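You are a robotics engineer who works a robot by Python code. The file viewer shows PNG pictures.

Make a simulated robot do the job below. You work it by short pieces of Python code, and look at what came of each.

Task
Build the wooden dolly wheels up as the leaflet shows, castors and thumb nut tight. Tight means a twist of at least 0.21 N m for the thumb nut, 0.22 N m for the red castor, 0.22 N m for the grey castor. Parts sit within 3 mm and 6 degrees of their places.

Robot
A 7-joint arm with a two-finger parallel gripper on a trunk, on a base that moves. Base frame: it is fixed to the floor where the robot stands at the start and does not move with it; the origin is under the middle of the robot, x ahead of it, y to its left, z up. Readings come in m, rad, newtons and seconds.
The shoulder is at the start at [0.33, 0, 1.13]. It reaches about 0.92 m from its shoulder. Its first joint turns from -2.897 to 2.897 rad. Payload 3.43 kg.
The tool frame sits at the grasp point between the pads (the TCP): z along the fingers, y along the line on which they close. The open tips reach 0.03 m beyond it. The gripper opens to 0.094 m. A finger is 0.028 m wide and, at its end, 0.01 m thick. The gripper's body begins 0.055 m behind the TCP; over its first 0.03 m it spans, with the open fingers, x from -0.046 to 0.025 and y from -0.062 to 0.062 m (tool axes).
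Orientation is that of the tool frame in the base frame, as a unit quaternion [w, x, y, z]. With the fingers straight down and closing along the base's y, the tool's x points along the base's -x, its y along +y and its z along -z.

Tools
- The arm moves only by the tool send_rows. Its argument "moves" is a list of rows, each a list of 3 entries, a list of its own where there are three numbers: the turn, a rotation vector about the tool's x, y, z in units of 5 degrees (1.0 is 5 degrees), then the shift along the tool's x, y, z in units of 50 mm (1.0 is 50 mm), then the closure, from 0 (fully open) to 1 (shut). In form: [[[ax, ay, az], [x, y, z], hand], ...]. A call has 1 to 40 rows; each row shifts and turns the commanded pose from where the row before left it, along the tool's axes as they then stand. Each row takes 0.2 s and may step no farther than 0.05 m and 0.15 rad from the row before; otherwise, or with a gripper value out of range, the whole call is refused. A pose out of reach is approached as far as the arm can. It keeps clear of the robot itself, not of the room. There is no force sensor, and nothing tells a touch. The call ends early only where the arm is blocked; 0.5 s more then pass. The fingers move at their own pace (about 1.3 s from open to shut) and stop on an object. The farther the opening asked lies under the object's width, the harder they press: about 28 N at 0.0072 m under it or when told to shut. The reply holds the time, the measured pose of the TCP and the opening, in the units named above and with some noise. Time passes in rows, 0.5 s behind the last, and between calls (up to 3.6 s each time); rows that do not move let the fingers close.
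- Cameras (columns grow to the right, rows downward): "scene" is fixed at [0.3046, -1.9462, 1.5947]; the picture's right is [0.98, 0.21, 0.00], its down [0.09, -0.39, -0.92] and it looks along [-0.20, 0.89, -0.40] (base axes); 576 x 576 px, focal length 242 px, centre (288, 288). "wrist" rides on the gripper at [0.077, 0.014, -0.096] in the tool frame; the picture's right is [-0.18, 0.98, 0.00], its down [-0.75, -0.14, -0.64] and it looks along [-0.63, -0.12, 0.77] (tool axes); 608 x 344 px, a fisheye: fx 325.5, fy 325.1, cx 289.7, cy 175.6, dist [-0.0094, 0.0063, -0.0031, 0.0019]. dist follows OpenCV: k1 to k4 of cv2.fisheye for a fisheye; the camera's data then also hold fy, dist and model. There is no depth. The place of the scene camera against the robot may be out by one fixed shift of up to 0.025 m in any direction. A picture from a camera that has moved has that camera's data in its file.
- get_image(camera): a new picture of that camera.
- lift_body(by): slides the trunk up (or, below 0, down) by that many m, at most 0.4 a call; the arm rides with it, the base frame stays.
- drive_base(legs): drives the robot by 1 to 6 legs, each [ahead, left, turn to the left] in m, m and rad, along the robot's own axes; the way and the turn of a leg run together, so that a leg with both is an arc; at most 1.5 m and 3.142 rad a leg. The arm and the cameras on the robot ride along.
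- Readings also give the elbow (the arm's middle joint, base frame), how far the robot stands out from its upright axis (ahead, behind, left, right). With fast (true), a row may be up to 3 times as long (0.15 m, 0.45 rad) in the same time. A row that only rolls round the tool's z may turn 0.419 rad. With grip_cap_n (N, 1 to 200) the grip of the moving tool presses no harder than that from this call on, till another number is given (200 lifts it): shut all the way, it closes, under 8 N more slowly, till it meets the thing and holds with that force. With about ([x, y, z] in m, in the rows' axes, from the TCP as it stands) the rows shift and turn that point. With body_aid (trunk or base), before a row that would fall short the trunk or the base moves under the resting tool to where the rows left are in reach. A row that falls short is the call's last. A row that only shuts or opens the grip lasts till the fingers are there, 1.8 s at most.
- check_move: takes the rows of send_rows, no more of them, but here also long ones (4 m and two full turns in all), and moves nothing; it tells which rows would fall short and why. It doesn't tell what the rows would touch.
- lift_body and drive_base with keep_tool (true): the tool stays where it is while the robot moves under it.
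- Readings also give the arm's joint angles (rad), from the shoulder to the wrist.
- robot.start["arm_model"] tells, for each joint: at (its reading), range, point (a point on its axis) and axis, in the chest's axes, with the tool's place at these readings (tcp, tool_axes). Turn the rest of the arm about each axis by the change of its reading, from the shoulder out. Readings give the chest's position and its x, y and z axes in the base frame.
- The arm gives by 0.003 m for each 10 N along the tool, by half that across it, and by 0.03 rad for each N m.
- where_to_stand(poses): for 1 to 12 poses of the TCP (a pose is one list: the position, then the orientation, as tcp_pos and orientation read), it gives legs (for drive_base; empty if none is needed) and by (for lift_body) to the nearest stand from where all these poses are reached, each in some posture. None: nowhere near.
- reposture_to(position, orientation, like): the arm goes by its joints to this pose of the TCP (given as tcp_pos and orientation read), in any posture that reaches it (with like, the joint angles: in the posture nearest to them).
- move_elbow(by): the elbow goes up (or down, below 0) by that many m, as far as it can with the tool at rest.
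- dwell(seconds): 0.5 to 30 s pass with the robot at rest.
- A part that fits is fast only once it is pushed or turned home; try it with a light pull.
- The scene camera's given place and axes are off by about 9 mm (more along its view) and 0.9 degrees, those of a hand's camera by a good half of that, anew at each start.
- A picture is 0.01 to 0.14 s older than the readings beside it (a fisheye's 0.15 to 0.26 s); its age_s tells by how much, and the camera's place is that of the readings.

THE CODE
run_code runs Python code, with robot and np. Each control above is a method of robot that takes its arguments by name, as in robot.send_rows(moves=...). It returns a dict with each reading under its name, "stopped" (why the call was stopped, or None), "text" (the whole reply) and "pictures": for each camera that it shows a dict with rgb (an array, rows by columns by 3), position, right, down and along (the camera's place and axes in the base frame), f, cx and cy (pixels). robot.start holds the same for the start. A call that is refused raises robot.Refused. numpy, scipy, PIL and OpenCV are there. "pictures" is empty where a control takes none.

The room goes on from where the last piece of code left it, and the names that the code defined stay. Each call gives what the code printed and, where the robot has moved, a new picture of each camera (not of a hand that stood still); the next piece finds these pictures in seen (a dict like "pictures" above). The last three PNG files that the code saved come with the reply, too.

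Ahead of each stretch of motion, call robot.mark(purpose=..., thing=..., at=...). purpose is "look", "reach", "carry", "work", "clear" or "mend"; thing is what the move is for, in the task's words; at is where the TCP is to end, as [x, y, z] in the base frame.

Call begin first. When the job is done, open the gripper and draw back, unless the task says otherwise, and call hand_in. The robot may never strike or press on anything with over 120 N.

Request:
begin()

```text
The code runs in /workdir/runs/start0.
clock: 0.0
tcp_pos: [0.4493, -0.3117, 1.0551]
orientation: [0.0, 0.0, 1.0, 0.0]
grip_width: 0.0942
joint angles: [0.258, 1.484, 1.112, 2.101, -1.737, -2.011, -2.375]
elbow: [0.6805, -0.1289, 1.114]
trunk travel left (down, up): [-0.325, 0.285]
robot x, y, heading: [0.0021, -0.0039, 0.001]
stands out: [0.759, 0.45, 0.29, 0.414]
chest position: [0.3297, -0.0004, 1.13]
chest axes: [[1.0, 0.0, -0.0002], [0.0, 1.0, 0.0], [0.0002, 0.0, 1.0]]
at 0 s; pictures: scene, wrist
```

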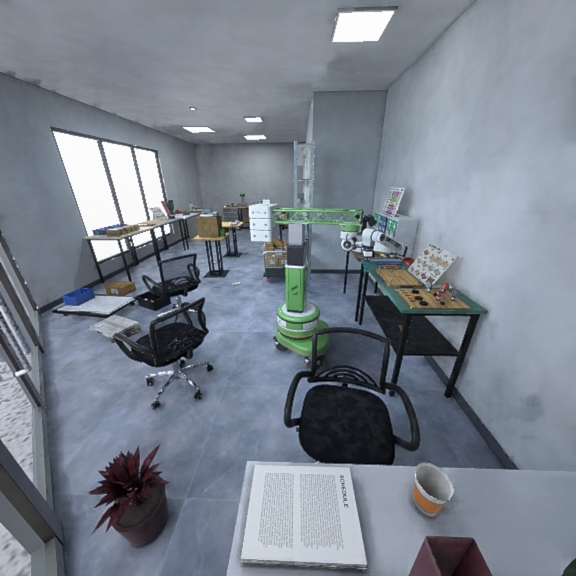

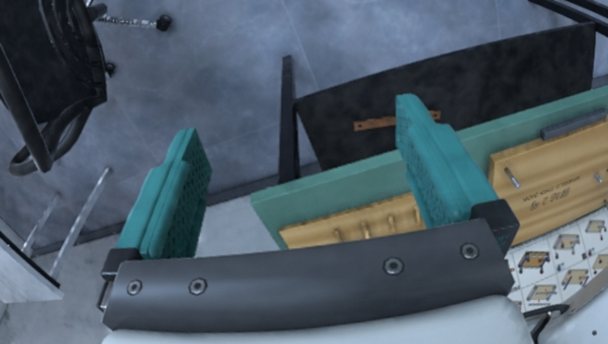

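```python
from PIL import Image
import cv2, os
print(robot.start.keys())
for k,v in robot.start.items():
    if k!='pictures': print(k,v)
for k,p in robot.start['pictures'].items():
    print(k,{a:(b if a!='rgb' else b.shape) for a,b in p.items()})
im=robot.start['pictures']['scene']['rgb']
Image.fromarray(im).crop((330,190,500,340)).resize((1360,1200),Image.BICUBIC).save('a.png')
Image.fromarray(robot.start['pictures']['wrist']['rgb']).resize((1216,688),Image.BICUBIC).save('b.png')
print(os.getcwd(),os.listdir('.'))
```

```text
dict_keys(['stopped', 'text', 'clock', 'tcp_pos', 'orientation', 'grip_width', 'joint angles', 'elbow', 'trunk travel left (down, up)', 'robot x, y, heading', 'stands out', 'chest position', 'chest axes', 'pictures', 'arm_model'])
stopped None
text clock: 0.0
tcp_pos: [0.4493, -0.3117, 1.0551]
orientation: [0.0, 0.0, 1.0, 0.0]
grip_width: 0.0942
joint angles: [0.258, 1.484, 1.112, 2.101, -1.737, -2.011, -2.375]
elbow: [0.6805, -0.1289, 1.114]
trunk travel left (down, up): [-0.325, 0.285]
robot x, y, heading: [0.0021, -0.0039, 0.001]
stands out: [0.759, 0.45, 0.29, 0.414]
chest position: [0.3297, -0.0004, 1.13]
chest axes: [[1.0, 0.0, -0.0002], [0.0, 1.0, 0.0], [0.0002, 0.0, 1.0]]
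clock 0.0
tcp_pos [0.4493, -0.3117, 1.0551]
orientation [0.0, 0.0, 1.0, 0.0]
grip_width 0.0942
joint angles [0.258, 1.484, 1.112, 2.101, -1.737, -2.011, -2.375]
elbow [0.6805, -0.1289, 1.114]
trunk travel left (down, up) [-0.325, 0.285]
robot x, y, heading [0.0021, -0.0039, 0.001]
stands out [0.759, 0.45, 0.29, 0.414]
chest position [0.3297, -0.0004, 1.13]
chest axes [[1.0, 0.0, -0.0002], [0.0, 1.0, 0.0], [0.0002, 0.0, 1.0]]
arm_model {'at': [0.25831, 1.48405, 1.1109, 2.1012, -1.73625, -2.0101, -2.37627], 'range': [[-2.86234, 2.86234], [-1.15192, 2.16421], [-2.56563, 2.56563], [0.03491, 2.56563], [-2.86234, 2.86234], [-2.00713, 2.00713], [-3.00197, 3.00197]], 'point': [[-0.0002, 0.0001, 0.1003], [-0.0002, 0.0001, 0.0003], [0.107, -0.0283, -0.0093], [0.3499, -0.1273, -0.0152], [0.3088, -0.2181, 0.0352], [0.1179, -0.3118, 0.1303], [0.118, -0.3118, 0.0603]], 'axis': [[0.0002, 0.0, -1.0], [-0.2555, -0.9668, 0.0], [0.9632, -0.2546, -0.0864], [-0.1883, -0.4093, -0.8928], [-0.6528, -0.627, 0.4251], [-0.6928, 0.7212, -0.0001], [0.0001, 0.0, -1.0]], 'slides': [False, False, False, False, False, False, False], 'tcp': [0.118, -0.3118, -0.0747], 'tool_axes': [[-1.0, 0.0, -0.0001], [0.0, 1.0, 0.0], [0.0001, 0.0, -1.0]]}
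scene {'position': array([ 0.3046, -1.9462,  1.5947]), 'right': array([0.9768, 0.2143, 0.    ]), 'down': array([ 0.0859, -0.3915, -0.9162]), 'along': array([-0.1963,  0.8949, -0.4008]), 'f': 241.7, 'cx': 288.0, 'cy': 288.0, 'age_s': 0.045, 'rgb': (576, 576, 3)}
wrist {'position': array([ 0.3732, -0.2986,  1.1513]), 'right': array([ 1.853e-01,  9.827e-01, -2.000e-04]), 'down': array([ 0.7535, -0.142 ,  0.6418]), 'along': array([ 0.6308, -0.119 , -0.7668]), 'f': 325.5, 'cx': 289.7, 'cy': 175.6, 'fy': 325.1, 'dist': array([-0.0094,  0.0063, -0.0031,  0.0019]), 'model': 'fisheye', 'age_s': 0.233, 'rgb': (344, 608, 3)}
/workdir/runs/start0 ['now.json', '.link', '.new', 'a.png', '.mark', '.shown', 'printed.txt', 'pics', 'b.png']
at 0 s; pictures: a.png, b.png
```

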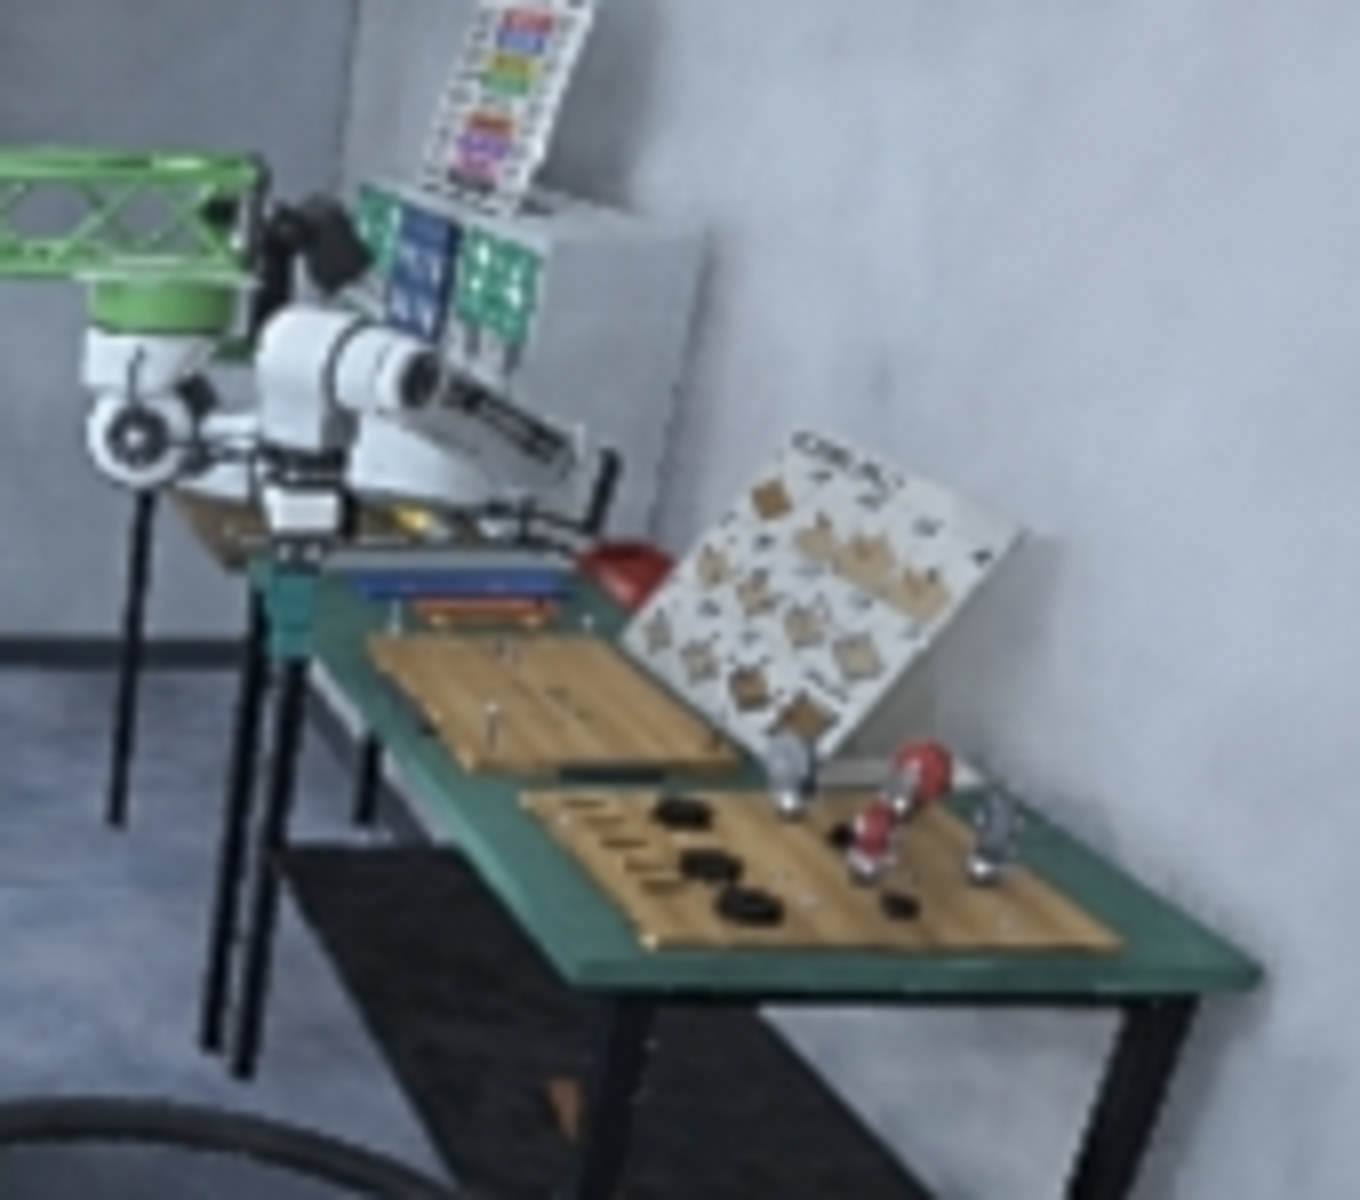

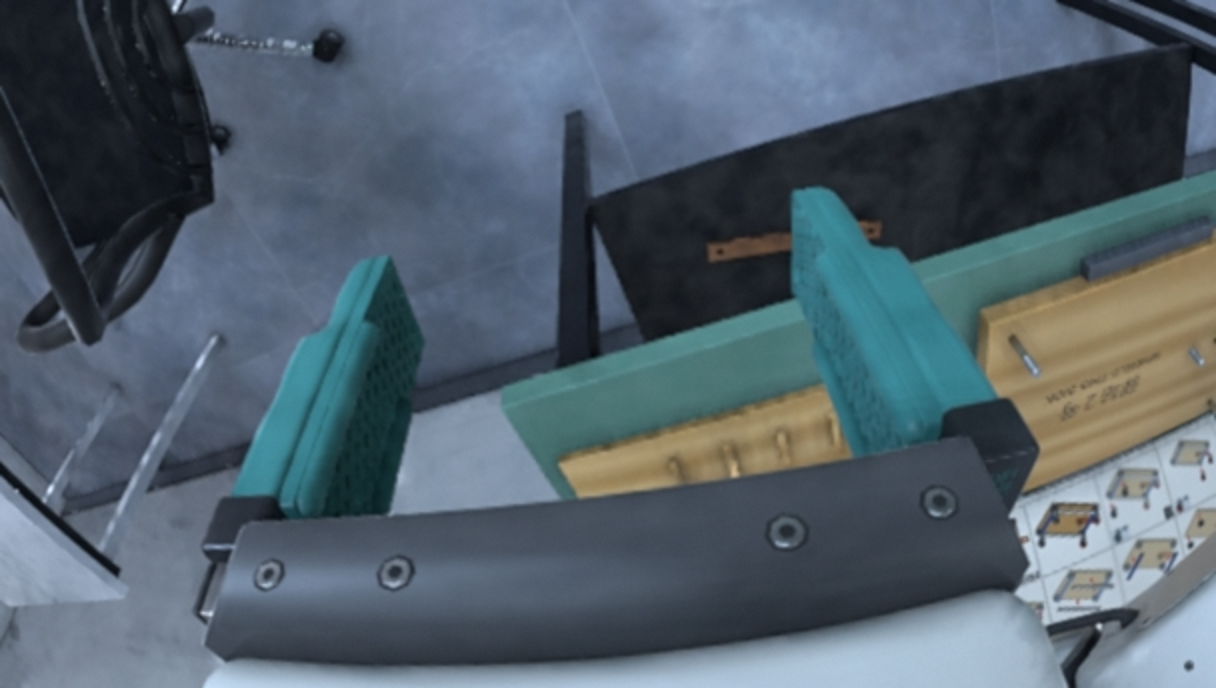

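```python
from scipy.spatial.transform import Rotation as Rot
from scipy.optimize import least_squares
np.set_printoptions(precision=4,suppress=True,linewidth=150)
def ray(p,u,v):
    if p.get('model')=='fisheye':
        x=(u-p['cx'])/p['f']; y=(v-p['cy'])/p['fy']
        td=np.hypot(x,y); th=td; k=p['dist']
        for _ in range(10):
            th=td/(1+k[0]*th**2+k[1]*th**4+k[2]*th**6+k[3]*th**8)
        s=np.sin(th)/max(td,1e-9)
        d=np.array([x*s,y*s,np.cos(th)])
    else:
        d=np.array([(u-p['cx'])/p['f'],(v-p['cy'])/p['f'],1.]); d/=np.linalg.norm(d)
    w=d[0]*np.array(p['right'])+d[1]*np.array(p['down'])+d[2]*np.array(p['along'])
    return np.array(p['position']),w/np.linalg.norm(w)
def proj(p,X):
    X=np.atleast_2d(X)-p['position']
    c=np.stack([X@p['right'],X@p['down'],X@p['along']],-1)
    if p.get('model')=='fisheye':
        r=np.hypot(c[:,0],c[:,1]); th=np.arctan2(r,c[:,2]); k=p['dist']
        td=th*(1+k[0]*th**2+k[1]*th**4+k[2]*th**6+k[3]*th**8)
        s=td/np.maximum(r,1e-12)
        return np.stack([p['cx']+p['f']*c[:,0]*s,p['cy']+p['fy']*c[:,1]*s],-1)
    return np.stack([p['cx']+p['f']*c[:,0]/c[:,2],p['cy']+p['f']*c[:,1]/c[:,2]],-1)
def onz(p,u,v,z):
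    o,d=ray(p,u,v); return o+d*(z-o[2])/d[2]
def tri(obs):
    A=np.zeros((3,3));b=np.zeros(3)
    for p,u,v in obs:
        o,d=ray(p,u,v); M=np.eye(3)-np.outer(d,d); A+=M;b+=M@o
    X=np.linalg.solve(A,b)
    return X,[ (proj(p,X)[0]-[u,v]).round(1) for p,u,v in obs]
S0=robot.start['pictures']['scene']; W0=robot.start['pictures']['wrist']
sc=lambda a,b:(S0,330+a/8-.5,190+b/8-.5)
print('table corner',tri([sc(575,968),(W0,251,202)]))
print('tray corner',tri([sc(648,945),(W0,280,230)]))
print('deck corner',tri([sc(465,765),(W0,493,157)]))
print('stud top',tri([sc(492,705),(W0,517,186)]))
for n,(a,b) in dict(tc=(575,968),tc2=(1262,965),tfar=(250,565),tray1=(648,945),tray2=(1120,940),tray3=(522,793),d1=(465,765),d2=(370,638),d3=(740,762),d4=(600,635),leafL=(622,638),leafR=(775,775),c1=(790,812),c2=(868,878),c3=(985,878),c4=(900,810),k1=(685,815),k2=(710,865),k3=(750,905),blue1=(355,590),blue2=(570,590)).items():
    print(n,onz(*sc(a,b),0.78),onz(*sc(a,b),0.82))
```

```text
table corner (array([ 0.7209, -0.42  ,  0.8077]), [array([-2.5,  1.6]), array([ 3.2, 11.7])])
tray corner (array([ 0.7834, -0.387 ,  0.8172]), [array([-2.3,  1.8]), array([ 3.1, 11. ])])
deck corner (array([ 0.6861, -0.0442,  0.8281]), [array([-2.1,  1.7]), array([ 3.9, 13.4])])
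stud top (array([ 0.707 , -0.0186,  0.8796]), [array([-2.2,  2.3]), array([ 5.2, 15.4])])
tc [ 0.7569 -0.3389  0.78  ] [ 0.7347 -0.4178  0.82  ]
tc2 [ 1.3414 -0.2052  0.78  ] [ 1.2905 -0.2907  0.82  ]
tfar [0.547  0.8268 0.78  ] [0.5351 0.6906 0.82  ]
tray1 [ 0.8288 -0.2802  0.78  ] [ 0.803 -0.362  0.82 ]
tray2 [ 1.2419 -0.18    0.78  ] [ 1.1959 -0.2667  0.82  ]
tray3 [0.7802 0.0514 0.78  ] [ 0.7568 -0.0467  0.82  ]
d1 [0.7336 0.118  0.78  ] [0.7125 0.0166 0.82  ]
d2 [0.6793 0.5322 0.78  ] [0.6609 0.4106 0.82  ]
d3 [1.0262 0.1907 0.78  ] [0.9908 0.0858 0.82  ]
d4 [0.969  0.6077 0.78  ] [0.9363 0.4823 0.82  ]
leafL [0.9939 0.6012 0.78  ] [0.96   0.4762 0.82  ]
leafR [1.0526 0.16   0.78  ] [1.0159 0.0565 0.82  ]
c1 [1.039  0.0588 0.78  ] [ 1.003  -0.0396  0.82  ]
c2 [ 1.065  -0.0912  0.78  ] [ 1.0277 -0.1823  0.82  ]
c3 [ 1.1736 -0.0674  0.78  ] [ 1.1309 -0.1596  0.82  ]
c4 [1.1507 0.0884 0.78  ] [ 1.1091 -0.0115  0.82  ]
k1 [0.9323 0.0278 0.78  ] [ 0.9015 -0.0691  0.82  ]
k2 [ 0.926  -0.0928  0.78  ] [ 0.8955 -0.1838  0.82  ]
k3 [ 0.9394 -0.1764  0.78  ] [ 0.9082 -0.2632  0.82  ]
blue1 [0.6813 0.7372 0.78  ] [0.6628 0.6055 0.82  ]
blue2 [0.9696 0.8005 0.78  ] [0.9369 0.6656 0.82  ]
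at 0 s; pictures: none, as the robot has not moved
```

```python
def onplane(p,u,v,P,n):
    o,d=ray(p,u,v); return o+d*np.dot(np.array(P)-o,n)/np.dot(d,n)
a=np.radians(11); ex=np.array([np.cos(a),np.sin(a),0]); ey=np.array([-np.sin(a),np.cos(a),0]); ez=np.array([0,0,1.])
BL=onz(*sc(622,638),0.80); BR=onz(*sc(790,790),0.80)
print(BL,BR,onplane(*sc(795,425),BL,ey),onplane(*sc(1025,530),BR,ey))
def q2R(q): return Rot.from_quat([q[1],q[2],q[3],q[0]]).as_matrix()
def R2q(R):
    q=Rot.from_matrix(R).as_quat(); return [float(q[3]),float(q[0]),float(q[1]),float(q[2])]
AM=robot.start['arm_model']
def fk(q,chestp=None,chestR=None,full=False):
    R=np.eye(3);t=np.zeros(3);pts=[]
    for i in range(7):
        p=np.array(AM['point'][i]);ax=np.array(AM['axis'][i]);ax=ax/np.linalg.norm(ax)
        pts.append(R@p+t)
        Ri=Rot.from_rotvec(ax*(q[i]-AM['at'][i])).as_matrix()
        t=t+R@(p-Ri@p);R=R@Ri
    P=R@np.array(AM['tcp'])+t; Rt=R@np.array(AM['tool_axes']).T
    if chestp is not None:
        P=chestR@P+chestp;Rt=chestR@Rt;pts=[chestR@x+chestp for x in pts]
    return (P,Rt,np.array(pts)) if full else (P,Rt)
print(fk(np.zeros(7),full=True))
Rdown=q2R([0,0,1,0])
def Rz(d): return Rot.from_euler('z',d,degrees=True).as_matrix()
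def Ry(d): return Rot.from_euler('y',d,degrees=True).as_matrix()
def Rx(d): return Rot.from_euler('x',d,degrees=True).as_matrix()
def ori(yaw,tilt=0):  # tilt>0: fingers lean ahead (away from the camera side)
    return Rz(yaw)@Ry(-tilt)@Rdown
print(ori(0,30))
help(robot.send_rows)
print([x for x in dir(robot) if not x.startswith('_')])
```

```text
[0.977  0.5387 0.8   ] [1.0377 0.0692 0.8   ] [1.1252 0.5675 1.0686] [1.1952 0.0998 1.0754]
(array([-0.0001, -0.0646, -0.9047]), array([[-1.    ,  0.0002,  0.0004],
       [ 0.0002,  1.    , -0.0002],
       [-0.0004, -0.0002, -1.    ]]), array([[-0.0002,  0.0001,  0.1003],
       [-0.0002,  0.0001,  0.0003],
       [-0.0002,  0.    , -0.111 ],
       [ 0.0374, -0.0001, -0.3707],
       [-0.0001,  0.    , -0.4759],
       [-0.0001, -0.0647, -0.6997],
       [-0.0001, -0.0646, -0.7697]]))
[[-0.866  0.     0.5  ]
 [ 0.     1.     0.   ]
 [-0.5    0.    -0.866]]
Help on function call in module __main__:

call(**given)

['Refused', 'start']
at 0 s; pictures: none, as the robot has not moved
```

```python
RNG=np.array(AM['range'])
def ik(P,R,chest,q0,chestR=np.eye(3),w=0.02):
    def f(q):
        p,r=fk(q,np.array(chest),chestR)
        return np.r_[(p-P)*10,Rot.from_matrix(r@R.T).as_rotvec()*2,w*(q-q0)]
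    s=least_squares(f,np.clip(q0,RNG[:,0]+1e-3,RNG[:,1]-1e-3),bounds=(RNG[:,0],RNG[:,1]))
    return s.x,np.linalg.norm(s.fun[:6])
q0=np.array(robot.start['joint angles'])
pts={'s1':(0.73,0.05,0.85),'s2':(0.68,0.38,0.85),'s3':(0.96,0.1,0.85),'s4':(0.92,0.43,0.85),'c':(1.15,-0.12,0.83),'c2':(1.12,0.03,0.83),'pin':(0.82,-0.28,0.81),'bar':(0.8,0.66,0.82)}
for chest in [(0.53,0.12,1.13),(0.53,0.12,1.28),(0.56,0.1,1.25)]:
    print(chest)
    for n,P in pts.items():
        q,e=ik(np.array(P),ori(11),chest,q0)
        print('  ',n,q.round(2),round(e,3),fk(q,np.array(chest),np.eye(3),True)[2][3].round(2))
print(robot.where_to_stand(poses=[list(P)+R2q(ori(11)) for P in pts.values()]))
```

```text
(0.53, 0.12, 1.13)
   s1 [-0.87  1.39  1.78  2.53 -1.29 -1.6  -1.87] 0.001 [0.79 0.37 1.05]
   s2 [-2.13  1.57  1.81  2.26 -1.42 -1.39 -0.34] 0.001 [0.37 0.45 1.12]
   s3 [-0.9   1.34  1.57  1.83 -1.34 -1.63 -1.11] 0.0 [0.78 0.38 1.04]
   s4 [-1.5   1.37  1.55  1.57 -1.37 -1.59 -0.26] 0.001 [0.59 0.48 1.06]
   c [-0.02  1.37  1.4   0.62 -1.32 -1.51 -0.79] 0.001 [0.9  0.09 1.06]
   c2 [-0.46  1.34  1.46  1.1  -1.32 -1.56 -0.82] 0.001 [0.87 0.25 1.05]
   pin [ 0.11  1.25  1.53  1.56 -1.25 -1.61 -1.85] 0.0 [0.88 0.05 1.01]
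   bar [-1.7   1.35  1.52  1.05 -1.36 -1.51  0.45] 0.001 [0.52 0.48 1.05]
(0.53, 0.12, 1.28)
   s1 [-0.69  1.42  2.28  2.3  -0.95 -1.18 -1.98] 0.001 [0.83 0.33 1.2 ]
   s2 [-1.59  1.8   2.57  2.05 -1.25 -0.59 -0.69] 0.001 [0.54 0.49 1.33]
   s3 [-0.85  1.28  1.91  1.65 -1.24 -1.27 -1.09] 0.001 [0.79 0.36 1.16]
   s4 [-1.44  1.29  1.86  1.39 -1.34 -1.25 -0.22] 0.001 [0.61 0.47 1.17]
   c [ 0.26  1.11  0.14  0.22 -0.13 -1.33 -0.48] 0.021 [0.87 0.03 1.15]
   c2 [-0.37  1.16  1.56  0.85 -1.25 -1.31 -0.7 ] 0.001 [0.86 0.21 1.13]
   pin [ 0.14  1.08  1.69  1.34 -1.11 -1.36 -1.75] 0.0 [0.85 0.04 1.1 ]
   bar [-1.59  1.17  1.61  0.77 -1.31 -1.26  0.59] 0.001 [0.56 0.46 1.13]
(0.56, 0.1, 1.25)
   s1 [-0.74  1.48  2.29  2.45 -0.92 -1.21 -2.05] 0.001 [0.85 0.33 1.19]
   s2 [-1.8   1.83  2.47  2.09 -1.33 -0.67 -0.47] 0.001 [0.5  0.46 1.32]
   s3 [-0.95  1.34  1.91  1.8  -1.26 -1.3  -1.13] 0.001 [0.8  0.37 1.15]
   s4 [-1.54  1.34  1.84  1.48 -1.35 -1.29 -0.19] 0.001 [0.61 0.46 1.15]
   c [-0.08  1.2   1.48  0.69 -1.26 -1.35 -0.82] 0.001 [0.91 0.09 1.12]
   c2 [-0.52  1.2   1.62  1.1  -1.25 -1.37 -0.82] 0.001 [0.88 0.24 1.11]
   pin [ 0.08  1.11  1.72  1.53 -1.11 -1.42 -1.87] 0.0 [0.89 0.04 1.08]
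   bar [-1.67  1.21  1.6   0.81 -1.33 -1.31  0.62] 0.001 [0.56 0.45 1.12]
{'stopped': None, 'text': 'legs: [[0.45, 0.225, 0.0]]\nby: 0.1', 'legs': [[0.45, 0.225, 0.0]], 'by': 0.1, 'pictures': {}}
at 0 s; pictures: scene, wrist
```

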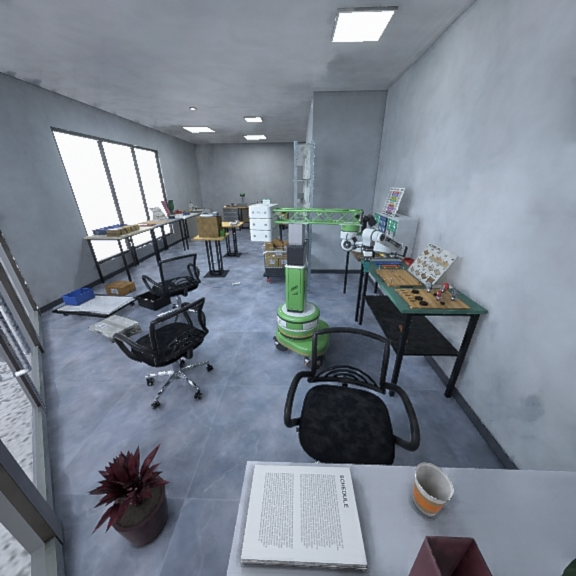

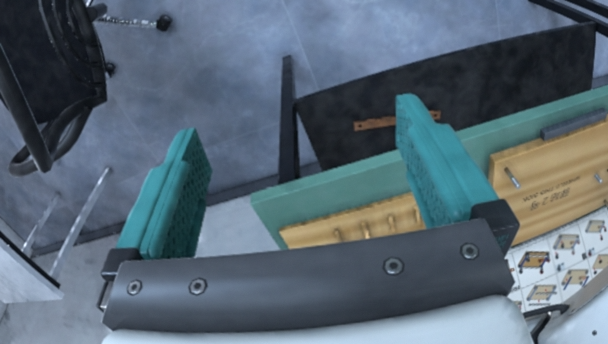

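```python
print([onz(S0,u,v,0.18) for u,v in [(330,340),(322,353),(274,335),(310,356)]])
robot.mark(purpose="reach",thing="the dolly on the bench",at=[0.69,-0.21,1.055])
r=robot.drive_base(legs=[[0.24,0.10,0.0]])
print(r['text'])
```

```text
[array([0.2855, 0.06  , 0.18  ]), array([ 0.2264, -0.1543,  0.18  ]), array([-0.2725,  0.0241,  0.18  ]), array([ 0.1258, -0.2185,  0.18  ])]
clock: 2.6
tcp_pos: [0.6903, -0.2119, 1.0543]
orientation: [0.0, 0.0, 1.0, 0.0]
grip_width: 0.0942
joint angles: [0.258, 1.484, 1.11, 2.101, -1.737, -2.011, -2.375]
elbow: [0.9198, -0.0273, 1.1102]
trunk travel left (down, up): [-0.325, 0.285]
robot x, y, heading: [0.2403, 0.1016, 0.0]
stands out: [0.759, 0.45, 0.33, 0.414]
chest position: [0.5715, 0.0999, 1.1294]
chest axes: [[1.0, 0.0, -0.0002], [0.0, 1.0, 0.0001], [0.0002, -0.0001, 1.0]]
at 3 s; pictures: scene, wrist
```

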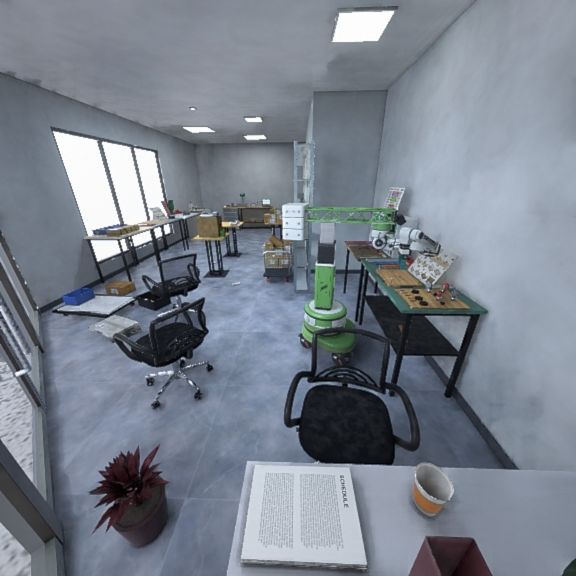

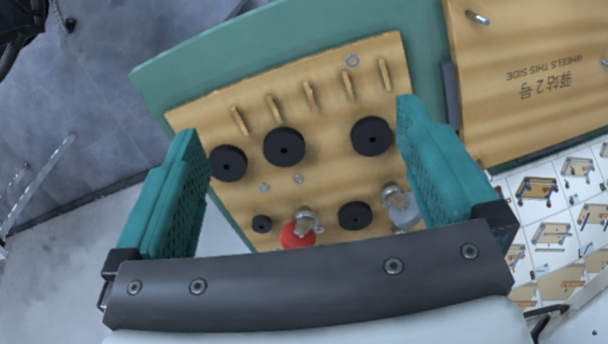

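```python
PICS={'W0':W0,'W1':seen['wrist']}
def up(p,name,box=None,s=3,flip=False):
    im=Image.fromarray(p['rgb'] if isinstance(p,dict) else p)
    if box: im=im.crop(box)
    im=im.resize((int(im.width*s),int(im.height*s)),Image.LANCZOS)
    if flip: im=im.rotate(180)
    im.save(name)
class St: pass
st=St(); st.P=np.array(r['tcp_pos']); st.R=q2R(r['orientation']); st.h=0.0; st.last=r
def mkrows(poses,P=None,R=None):
    P=st.P if P is None else P; R=st.R if R is None else R; rows=[]
    for P2,R2,h in poses:
        rv=Rot.from_matrix(R.T@R2).as_rotvec()/np.radians(5); d=R.T@(P2-P)/0.05
        rows.append([[float(x) for x in rv],[float(x) for x in d],float(h)]); P,R=P2,R2
    return rows
def seg(P1,R1,h1,P2,R2,h2,v=0.045,w=0.13,ease=True,n=None):
    rv=Rot.from_matrix(R1.T@R2).as_rotvec(); L=np.linalg.norm(P2-P1); A=np.linalg.norm(rv)
    k=max(L/v,A/w)
    if n is None: n=max(1,int(np.ceil(k+(1.5 if ease and k>1.5 else 0))))
    wts=np.ones(n)
    if ease and n>=4: wts[0]=wts[-1]=0.45; wts[1]=wts[-2]=0.85
    s=np.cumsum(wts)/wts.sum()
    return [(P1+(P2-P1)*t,R1@Rot.from_rotvec(rv*t).as_matrix(),h2) for t in s]
def run(poses,show=True,**kw):
    for i in range(0,len(poses),40):
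        ch=poses[i:i+40]
        r=robot.send_rows(moves=mkrows(ch),**kw); st.last=r
        st.P,st.R,st.h=ch[-1]
        if r['stopped']:
            print('STOPPED',r['text']); st.P=np.array(r['tcp_pos']); st.R=q2R(r['orientation']); return r
    if show: rep(r)
    return r
def rep(r):
    dP=np.array(r['tcp_pos'])-st.P; dR=Rot.from_matrix(q2R(r['orientation'])@st.R.T).as_rotvec(degrees=True)
    print('t',r['clock'],'tcp',r['tcp_pos'],'err mm',(dP*1000).round(1),'deg',dR.round(2),'grip',r['grip_width'],'q',r['joint angles'],'elbow',r['elbow'],'chest',r['chest position'])
def line(P,R=None,h=None,**kw):
    return seg(st.P,st.R,st.h,np.array(P,float),st.R if R is None else R,st.h if h is None else h,**kw)
def snap(name):
    p=robot.get_image(camera='wrist')['pictures']['wrist']; PICS[name]=p; return p
up(seen['wrist'],'a.png',s=3,flip=True)
print('table corner',tri([(W0,251,202),(PICS['W1'],129,75)]))
print('tray corner',tri([(W0,280,230),(PICS['W1'],164,113)]))
print('stud top',tri([(W0,517,186),(PICS['W1'],487,22)]))
ps=line([0.86,-0.10,1.02],ori(11,12))
print(robot.check_move(moves=mkrows(ps))['text'])
```

```text
table corner (array([ 0.7095, -0.4225,  0.792 ]), [array([ 0.5, -0.4]), array([-0.6,  0.5])])
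tray corner (array([ 0.7682, -0.3887,  0.8051]), [array([ 0.3, -0.3]), array([-0.4,  0.4])])
stud top (array([ 0.6977, -0.0155,  0.8567]), [array([ 1.7, -0.1]), array([-2.4,  0.5])])
every row is in reach
at 3 s; pictures: scene, wrist, a.png
```

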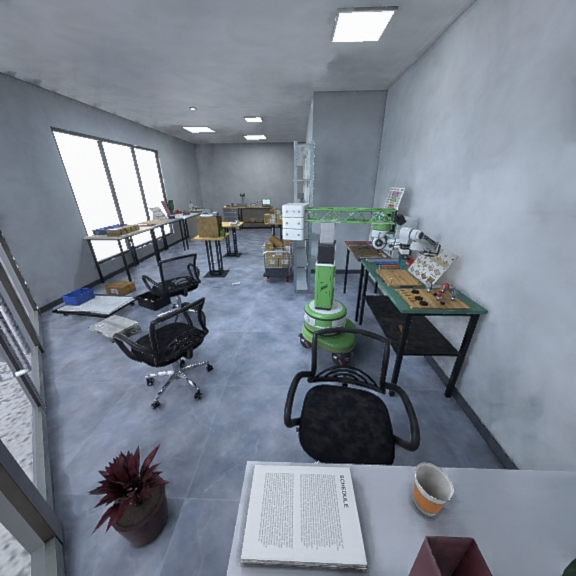

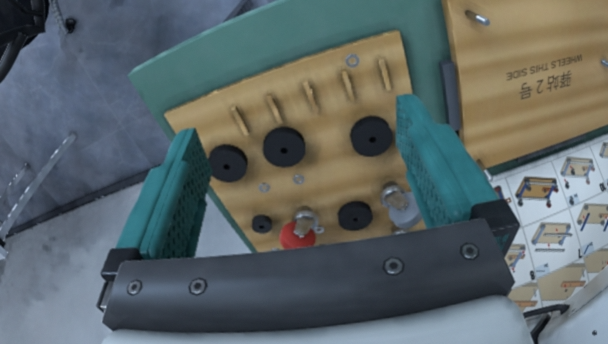

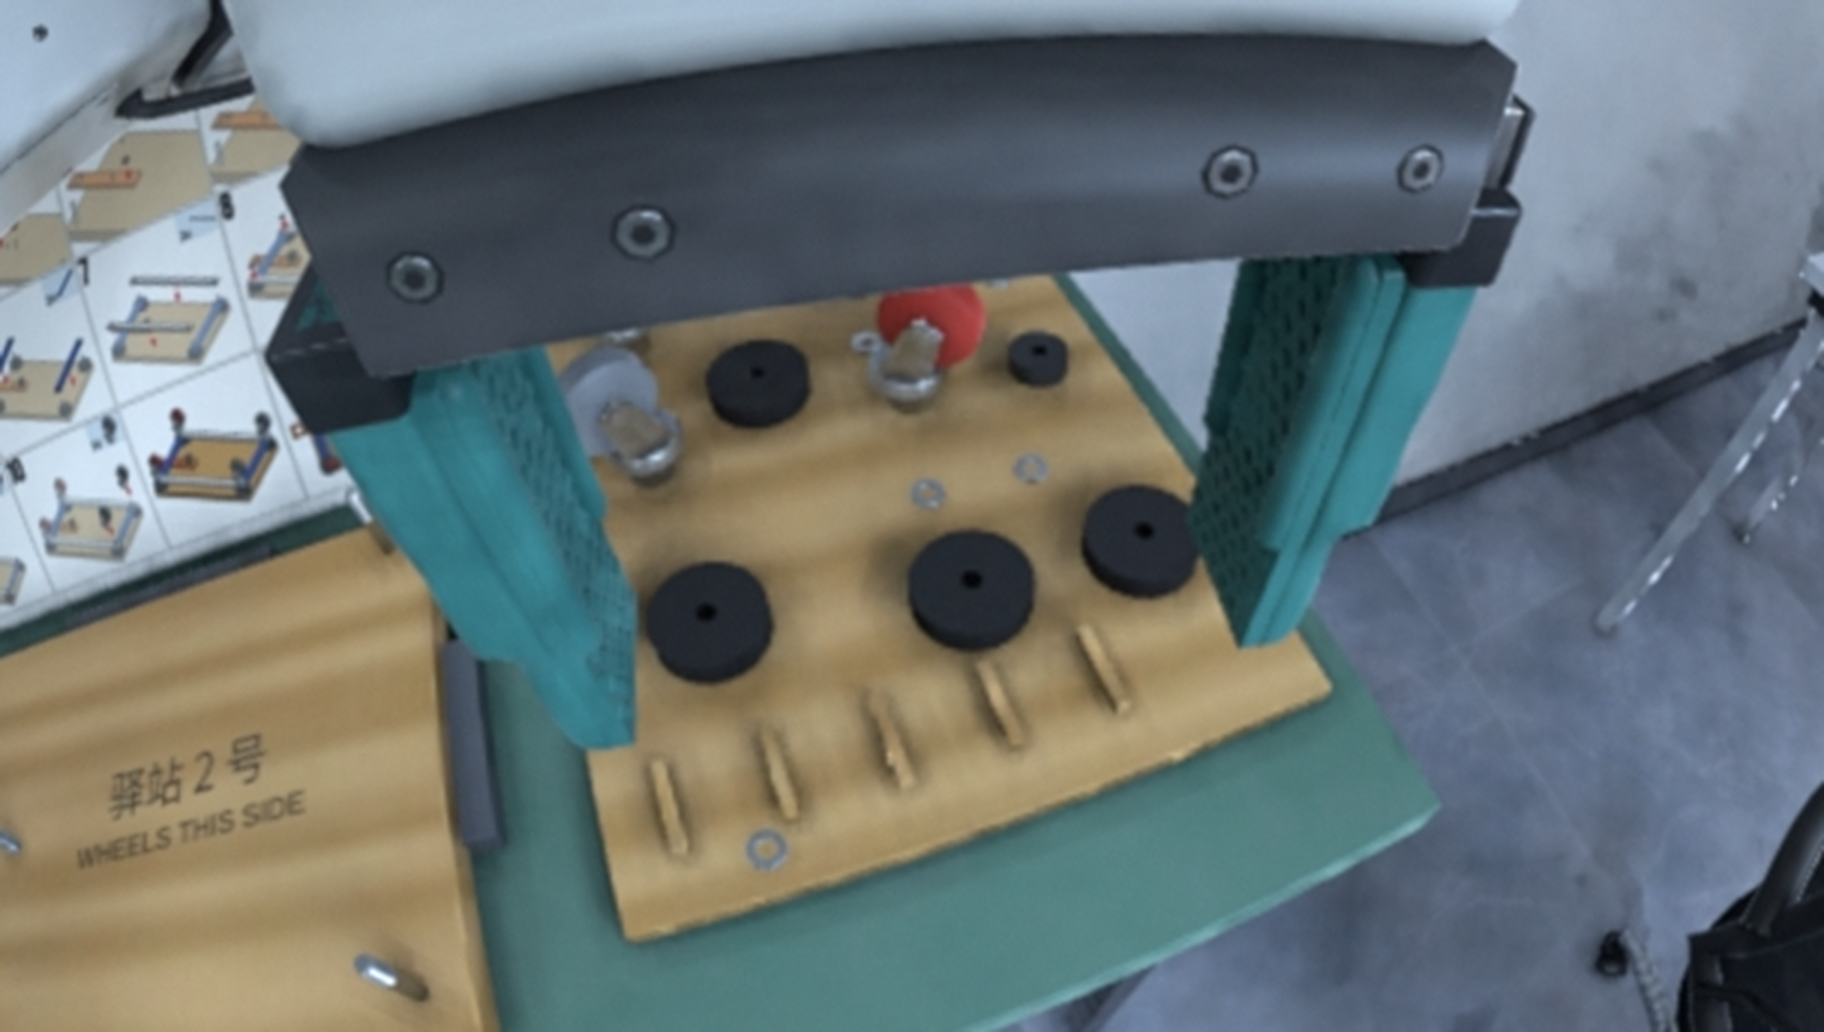

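```python
robot.mark(purpose="look",thing="the leaflet and the parts",at=[0.88,-0.08,1.02])
r=run(line([0.88,-0.08,1.02],ori(18,12)))
up(snap('W2'),'a.png',s=3,flip=True)
```

```text
t 4.4 tcp [0.881, -0.0788, 1.0219] err mm [1.  1.2 1.9] deg [0.14 0.28 0.08] grip 0.0942 q [-0.459, 1.745, 1.372, 2.145, -1.641, -1.731, -2.005] elbow [0.9131, 0.2271, 1.2013] chest [0.5711, 0.0999, 1.1292]
at 4 s; pictures: scene, wrist, a.png
```

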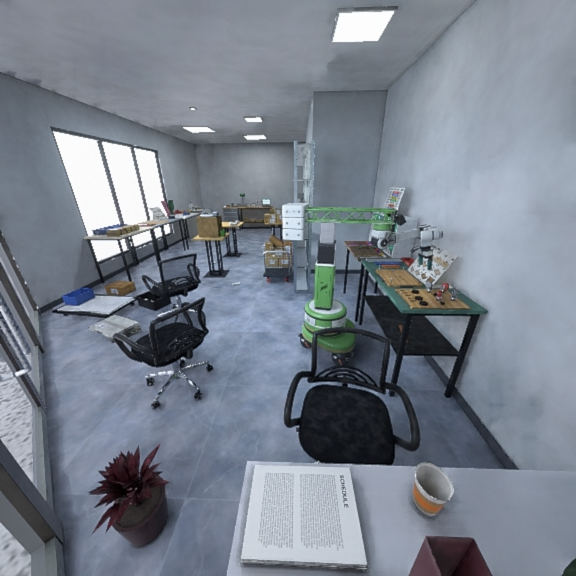

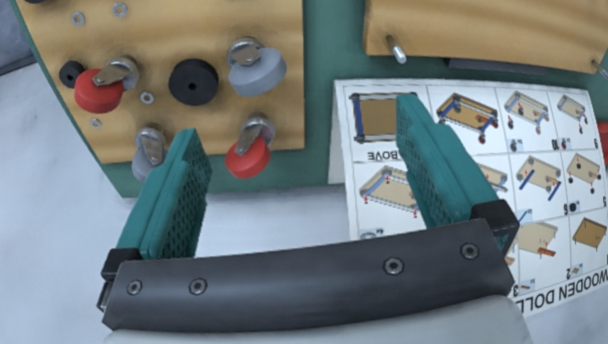

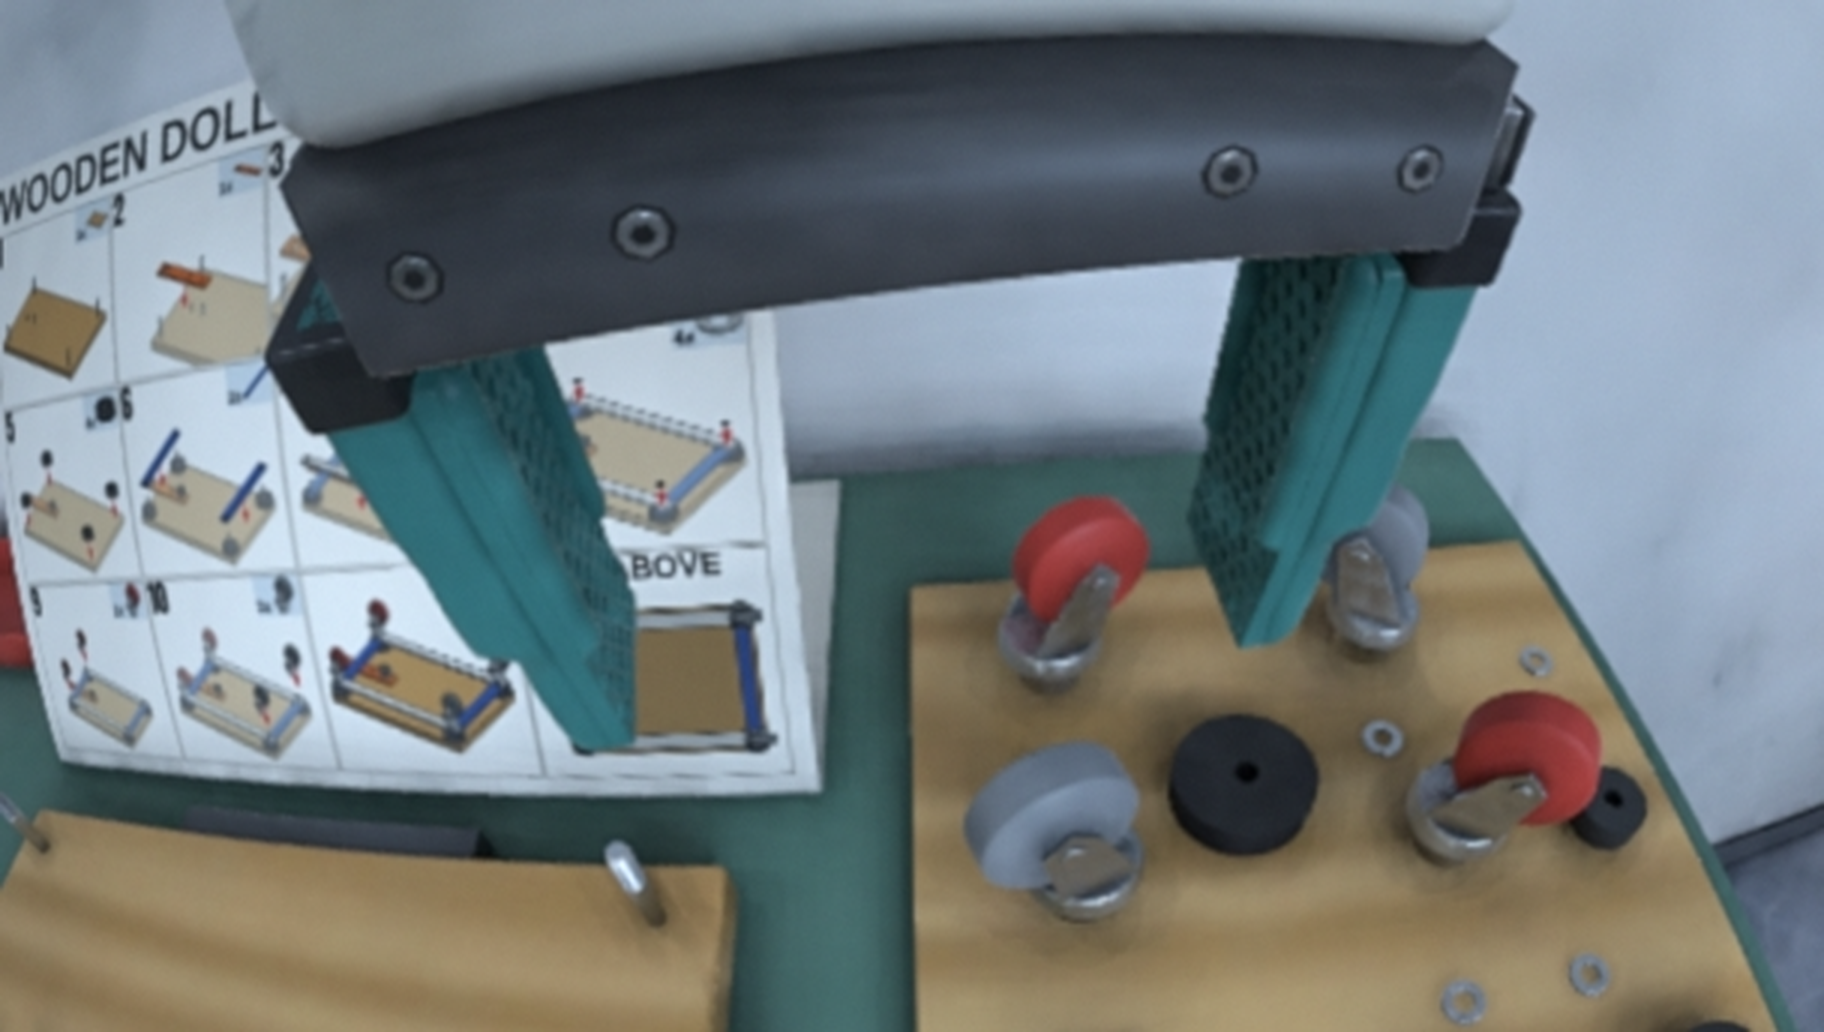

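```python
W2=PICS['W2']
BR=onz(W2,334.5,80.5,0.793); BL=onz(W2,588,90.5,0.793); print(BL,BR,np.linalg.norm(BL-BR),np.degrees(np.arctan2(*(BL-BR)[[0,1]])))
e=(BL-BR)/np.linalg.norm(BL-BR)
Pm=onplane(W2,608-775/3,344-315/3,BR,e); print(Pm, np.degrees(np.arctan2(np.linalg.norm((Pm-BR)[:2]),(Pm-BR)[2])))
upv=(Pm-BR)/np.linalg.norm(Pm-BR); nrm=np.cross(e,upv); nrm*=-np.sign(nrm[0]); print(nrm)
Pt=onplane(W2,608-245/3,344-80/3,BR,nrm); print(Pt,(Pt-BR)@upv)
# camera model in tool frame
def cam_in_tool(p,P,R): return R.T@(p['position']-P), R.T@np.stack([p['right'],p['down'],p['along']],1)
ct,cR=cam_in_tool(W0,np.array(robot.start['tcp_pos']),q2R(robot.start['orientation'])); print(ct,cR)
def vcam(P,R):
    C=R@cR; return dict(W0,position=np.array(P)+R@ct,right=C[:,0],down=C[:,1],along=C[:,2])
H=(Pt-BR)@upv
def preview(P,R,polys,name):
    im=W0['rgb'].copy(); im[:]=(im*0.6).astype(np.uint8); p=vcam(P,R)
    for pl in polys:
        pts=np.concatenate([np.linspace(pl[i],pl[i+1],10) for i in range(len(pl)-1)])
        cv2.polylines(im,[proj(p,pts).astype(np.int32)],False,(255,255,0),1)
    return im
grid=[[BR+(BL-BR)*s,BR+(BL-BR)*s+upv*H*0.88] for s in np.linspace(0,1,5)]+[[BR+upv*H*t,BL+upv*H*t] for t in (0,.3,.59,.88)]
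ims=[preview(P,R,grid,'') for P,R in [([0.90,0.22,1.02],ori(20,35)),([0.88,0.26,1.03],ori(20,35)),([0.93,0.20,1.0],ori(20,38)),([0.90,0.37,1.0],ori(20,38))]]
Image.fromarray(np.vstack([np.hstack(ims[:2]),np.hstack(ims[2:])])).save('a.png')
```

```text
[0.9105 0.4212 0.793 ] [ 0.9908 -0.0025  0.793 ] 0.43120300803872436 -10.735056341815897
[1.0757 0.0136 0.9487] 29.03409754022269
[-0.859  -0.1629  0.4853]
[1.0951 0.2502 1.0625] 0.3082243156852104
[ 0.0761  0.0131 -0.0962] [[-0.1853 -0.7535 -0.6308]
 [ 0.9827 -0.142  -0.119 ]
 [ 0.0002 -0.6418  0.7668]]
at 4 s; pictures: a.png
```

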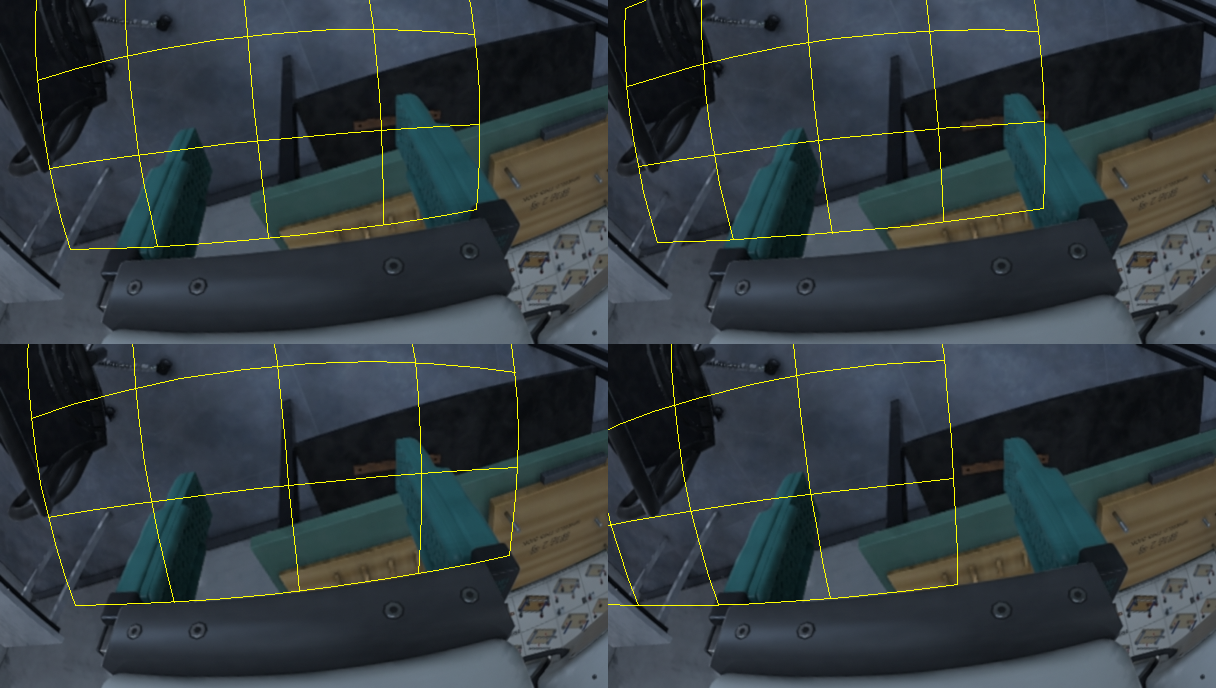

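```python
PA,RA=np.array([0.945,0.11,0.985]),ori(20,26); PB,RB=np.array([0.905,0.31,0.985]),ori(20,26)
ims=[preview(P,R,grid,'') for P,R in [(PA,RA),(PB,RB)]]
Image.fromarray(np.hstack(ims)).save('a.png')
ps=line(PA,RA)+seg(PA,RA,0,PB,RB,0)
print(robot.check_move(moves=mkrows(ps))['text'])
q=np.array(st.last['joint angles'])
for cz in (1.13,1.25,1.33):
    for P,R in [(PA,RA),(PB,RB)]:
        qq,e_=ik(P,R,[0.571,0.1,cz],q); print(cz,qq.round(2),round(e_,3))
print((PA-BR)@nrm,(PB-BR)@nrm)
```

```text
would fall short: row 4 (row 4: the arm would meet the robot's body; short by 0.025 m and 0.035 rad; another posture of the arm reaches the last pose; with body_aid the robot looks for a place from which the rows are in reach)
1.13 [-1.05  1.73  1.44  2.32 -1.32 -1.58 -1.62] 0.0
1.13 [-1.72  1.61  1.4   2.26 -1.36 -1.39 -0.92] 0.001
1.25 [-0.98  1.68  1.81  2.31 -1.03 -1.4  -1.78] 0.0
1.25 [-1.6   1.81  1.9   2.26 -1.09 -0.95 -1.2 ] 0.001
1.33 [-0.91  1.59  2.02  2.24 -0.83 -1.32 -1.87] 0.0
1.33 [-1.45  1.77  2.15  2.19 -0.84 -0.84 -1.43] 0.001
0.11419745393260906 0.11598668700990616
at 4 s; pictures: scene, wrist, a.png
```

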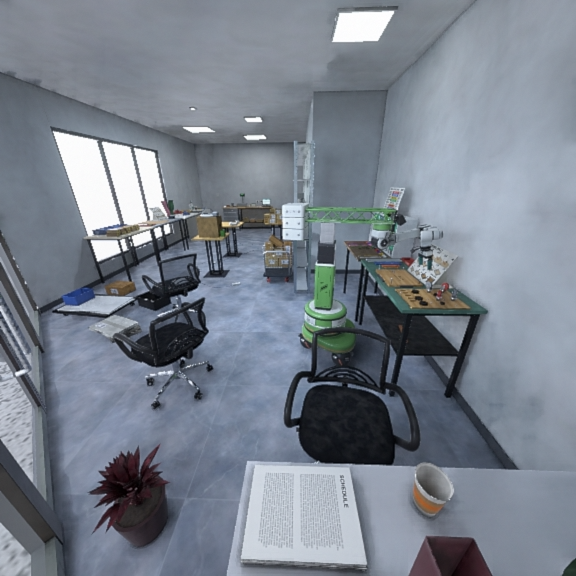

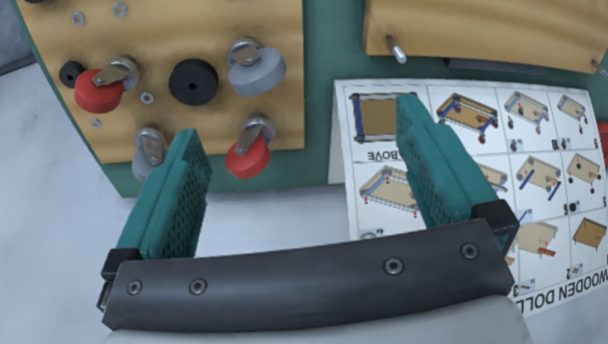

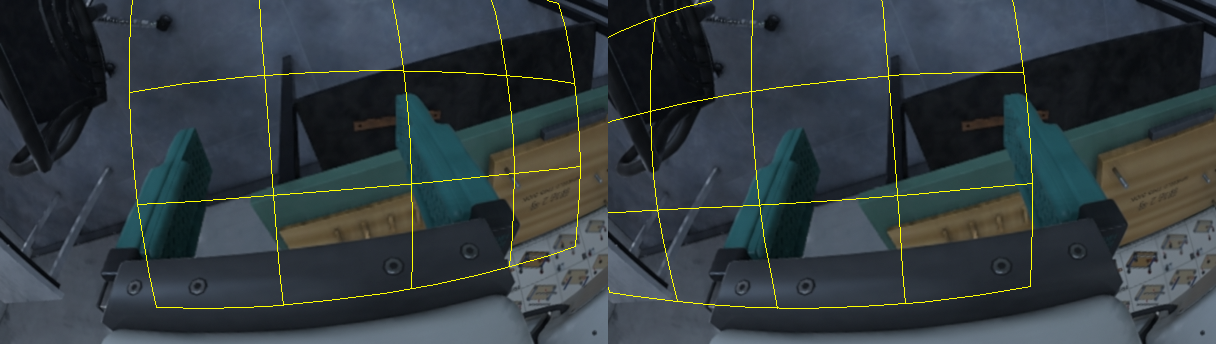

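```python
PA,RA=np.array([0.94,0.14,0.965]),ori(20,21)
robot.mark(purpose="look",thing="the leaflet",at=PA.tolist())
r=robot.lift_body(by=0.18,keep_tool=True); st.last=r; rep(r)
ps=line(PA,RA)
c=robot.check_move(moves=mkrows(ps))['text']; print(c)
if c.startswith('every'):
    r=run(ps); up(snap('L1'),'a.png',s=3,flip=True)
```

```text
t 7.5 tcp [0.8811, -0.0783, 1.0202] err mm [1.1 1.7 0.2] deg [0.16 0.17 0.07] grip 0.0942 q [-0.433, 1.51, 1.758, 2.162, -1.234, -1.553, -2.072] elbow [0.9239, 0.2192, 1.2793] chest [0.572, 0.1002, 1.3071]
every row is in reach
t 9.8 tcp [0.9419, 0.1414, 0.9672] err mm [1.9 1.4 2.2] deg [-0.16 -0.1  -0.11] grip 0.0942 q [-1.117, 1.461, 1.908, 2.217, -0.901, -1.356, -1.574] elbow [0.7648, 0.4153, 1.2585] chest [0.5722, 0.1005, 1.3109]
at 10 s; pictures: scene, wrist, a.png
```

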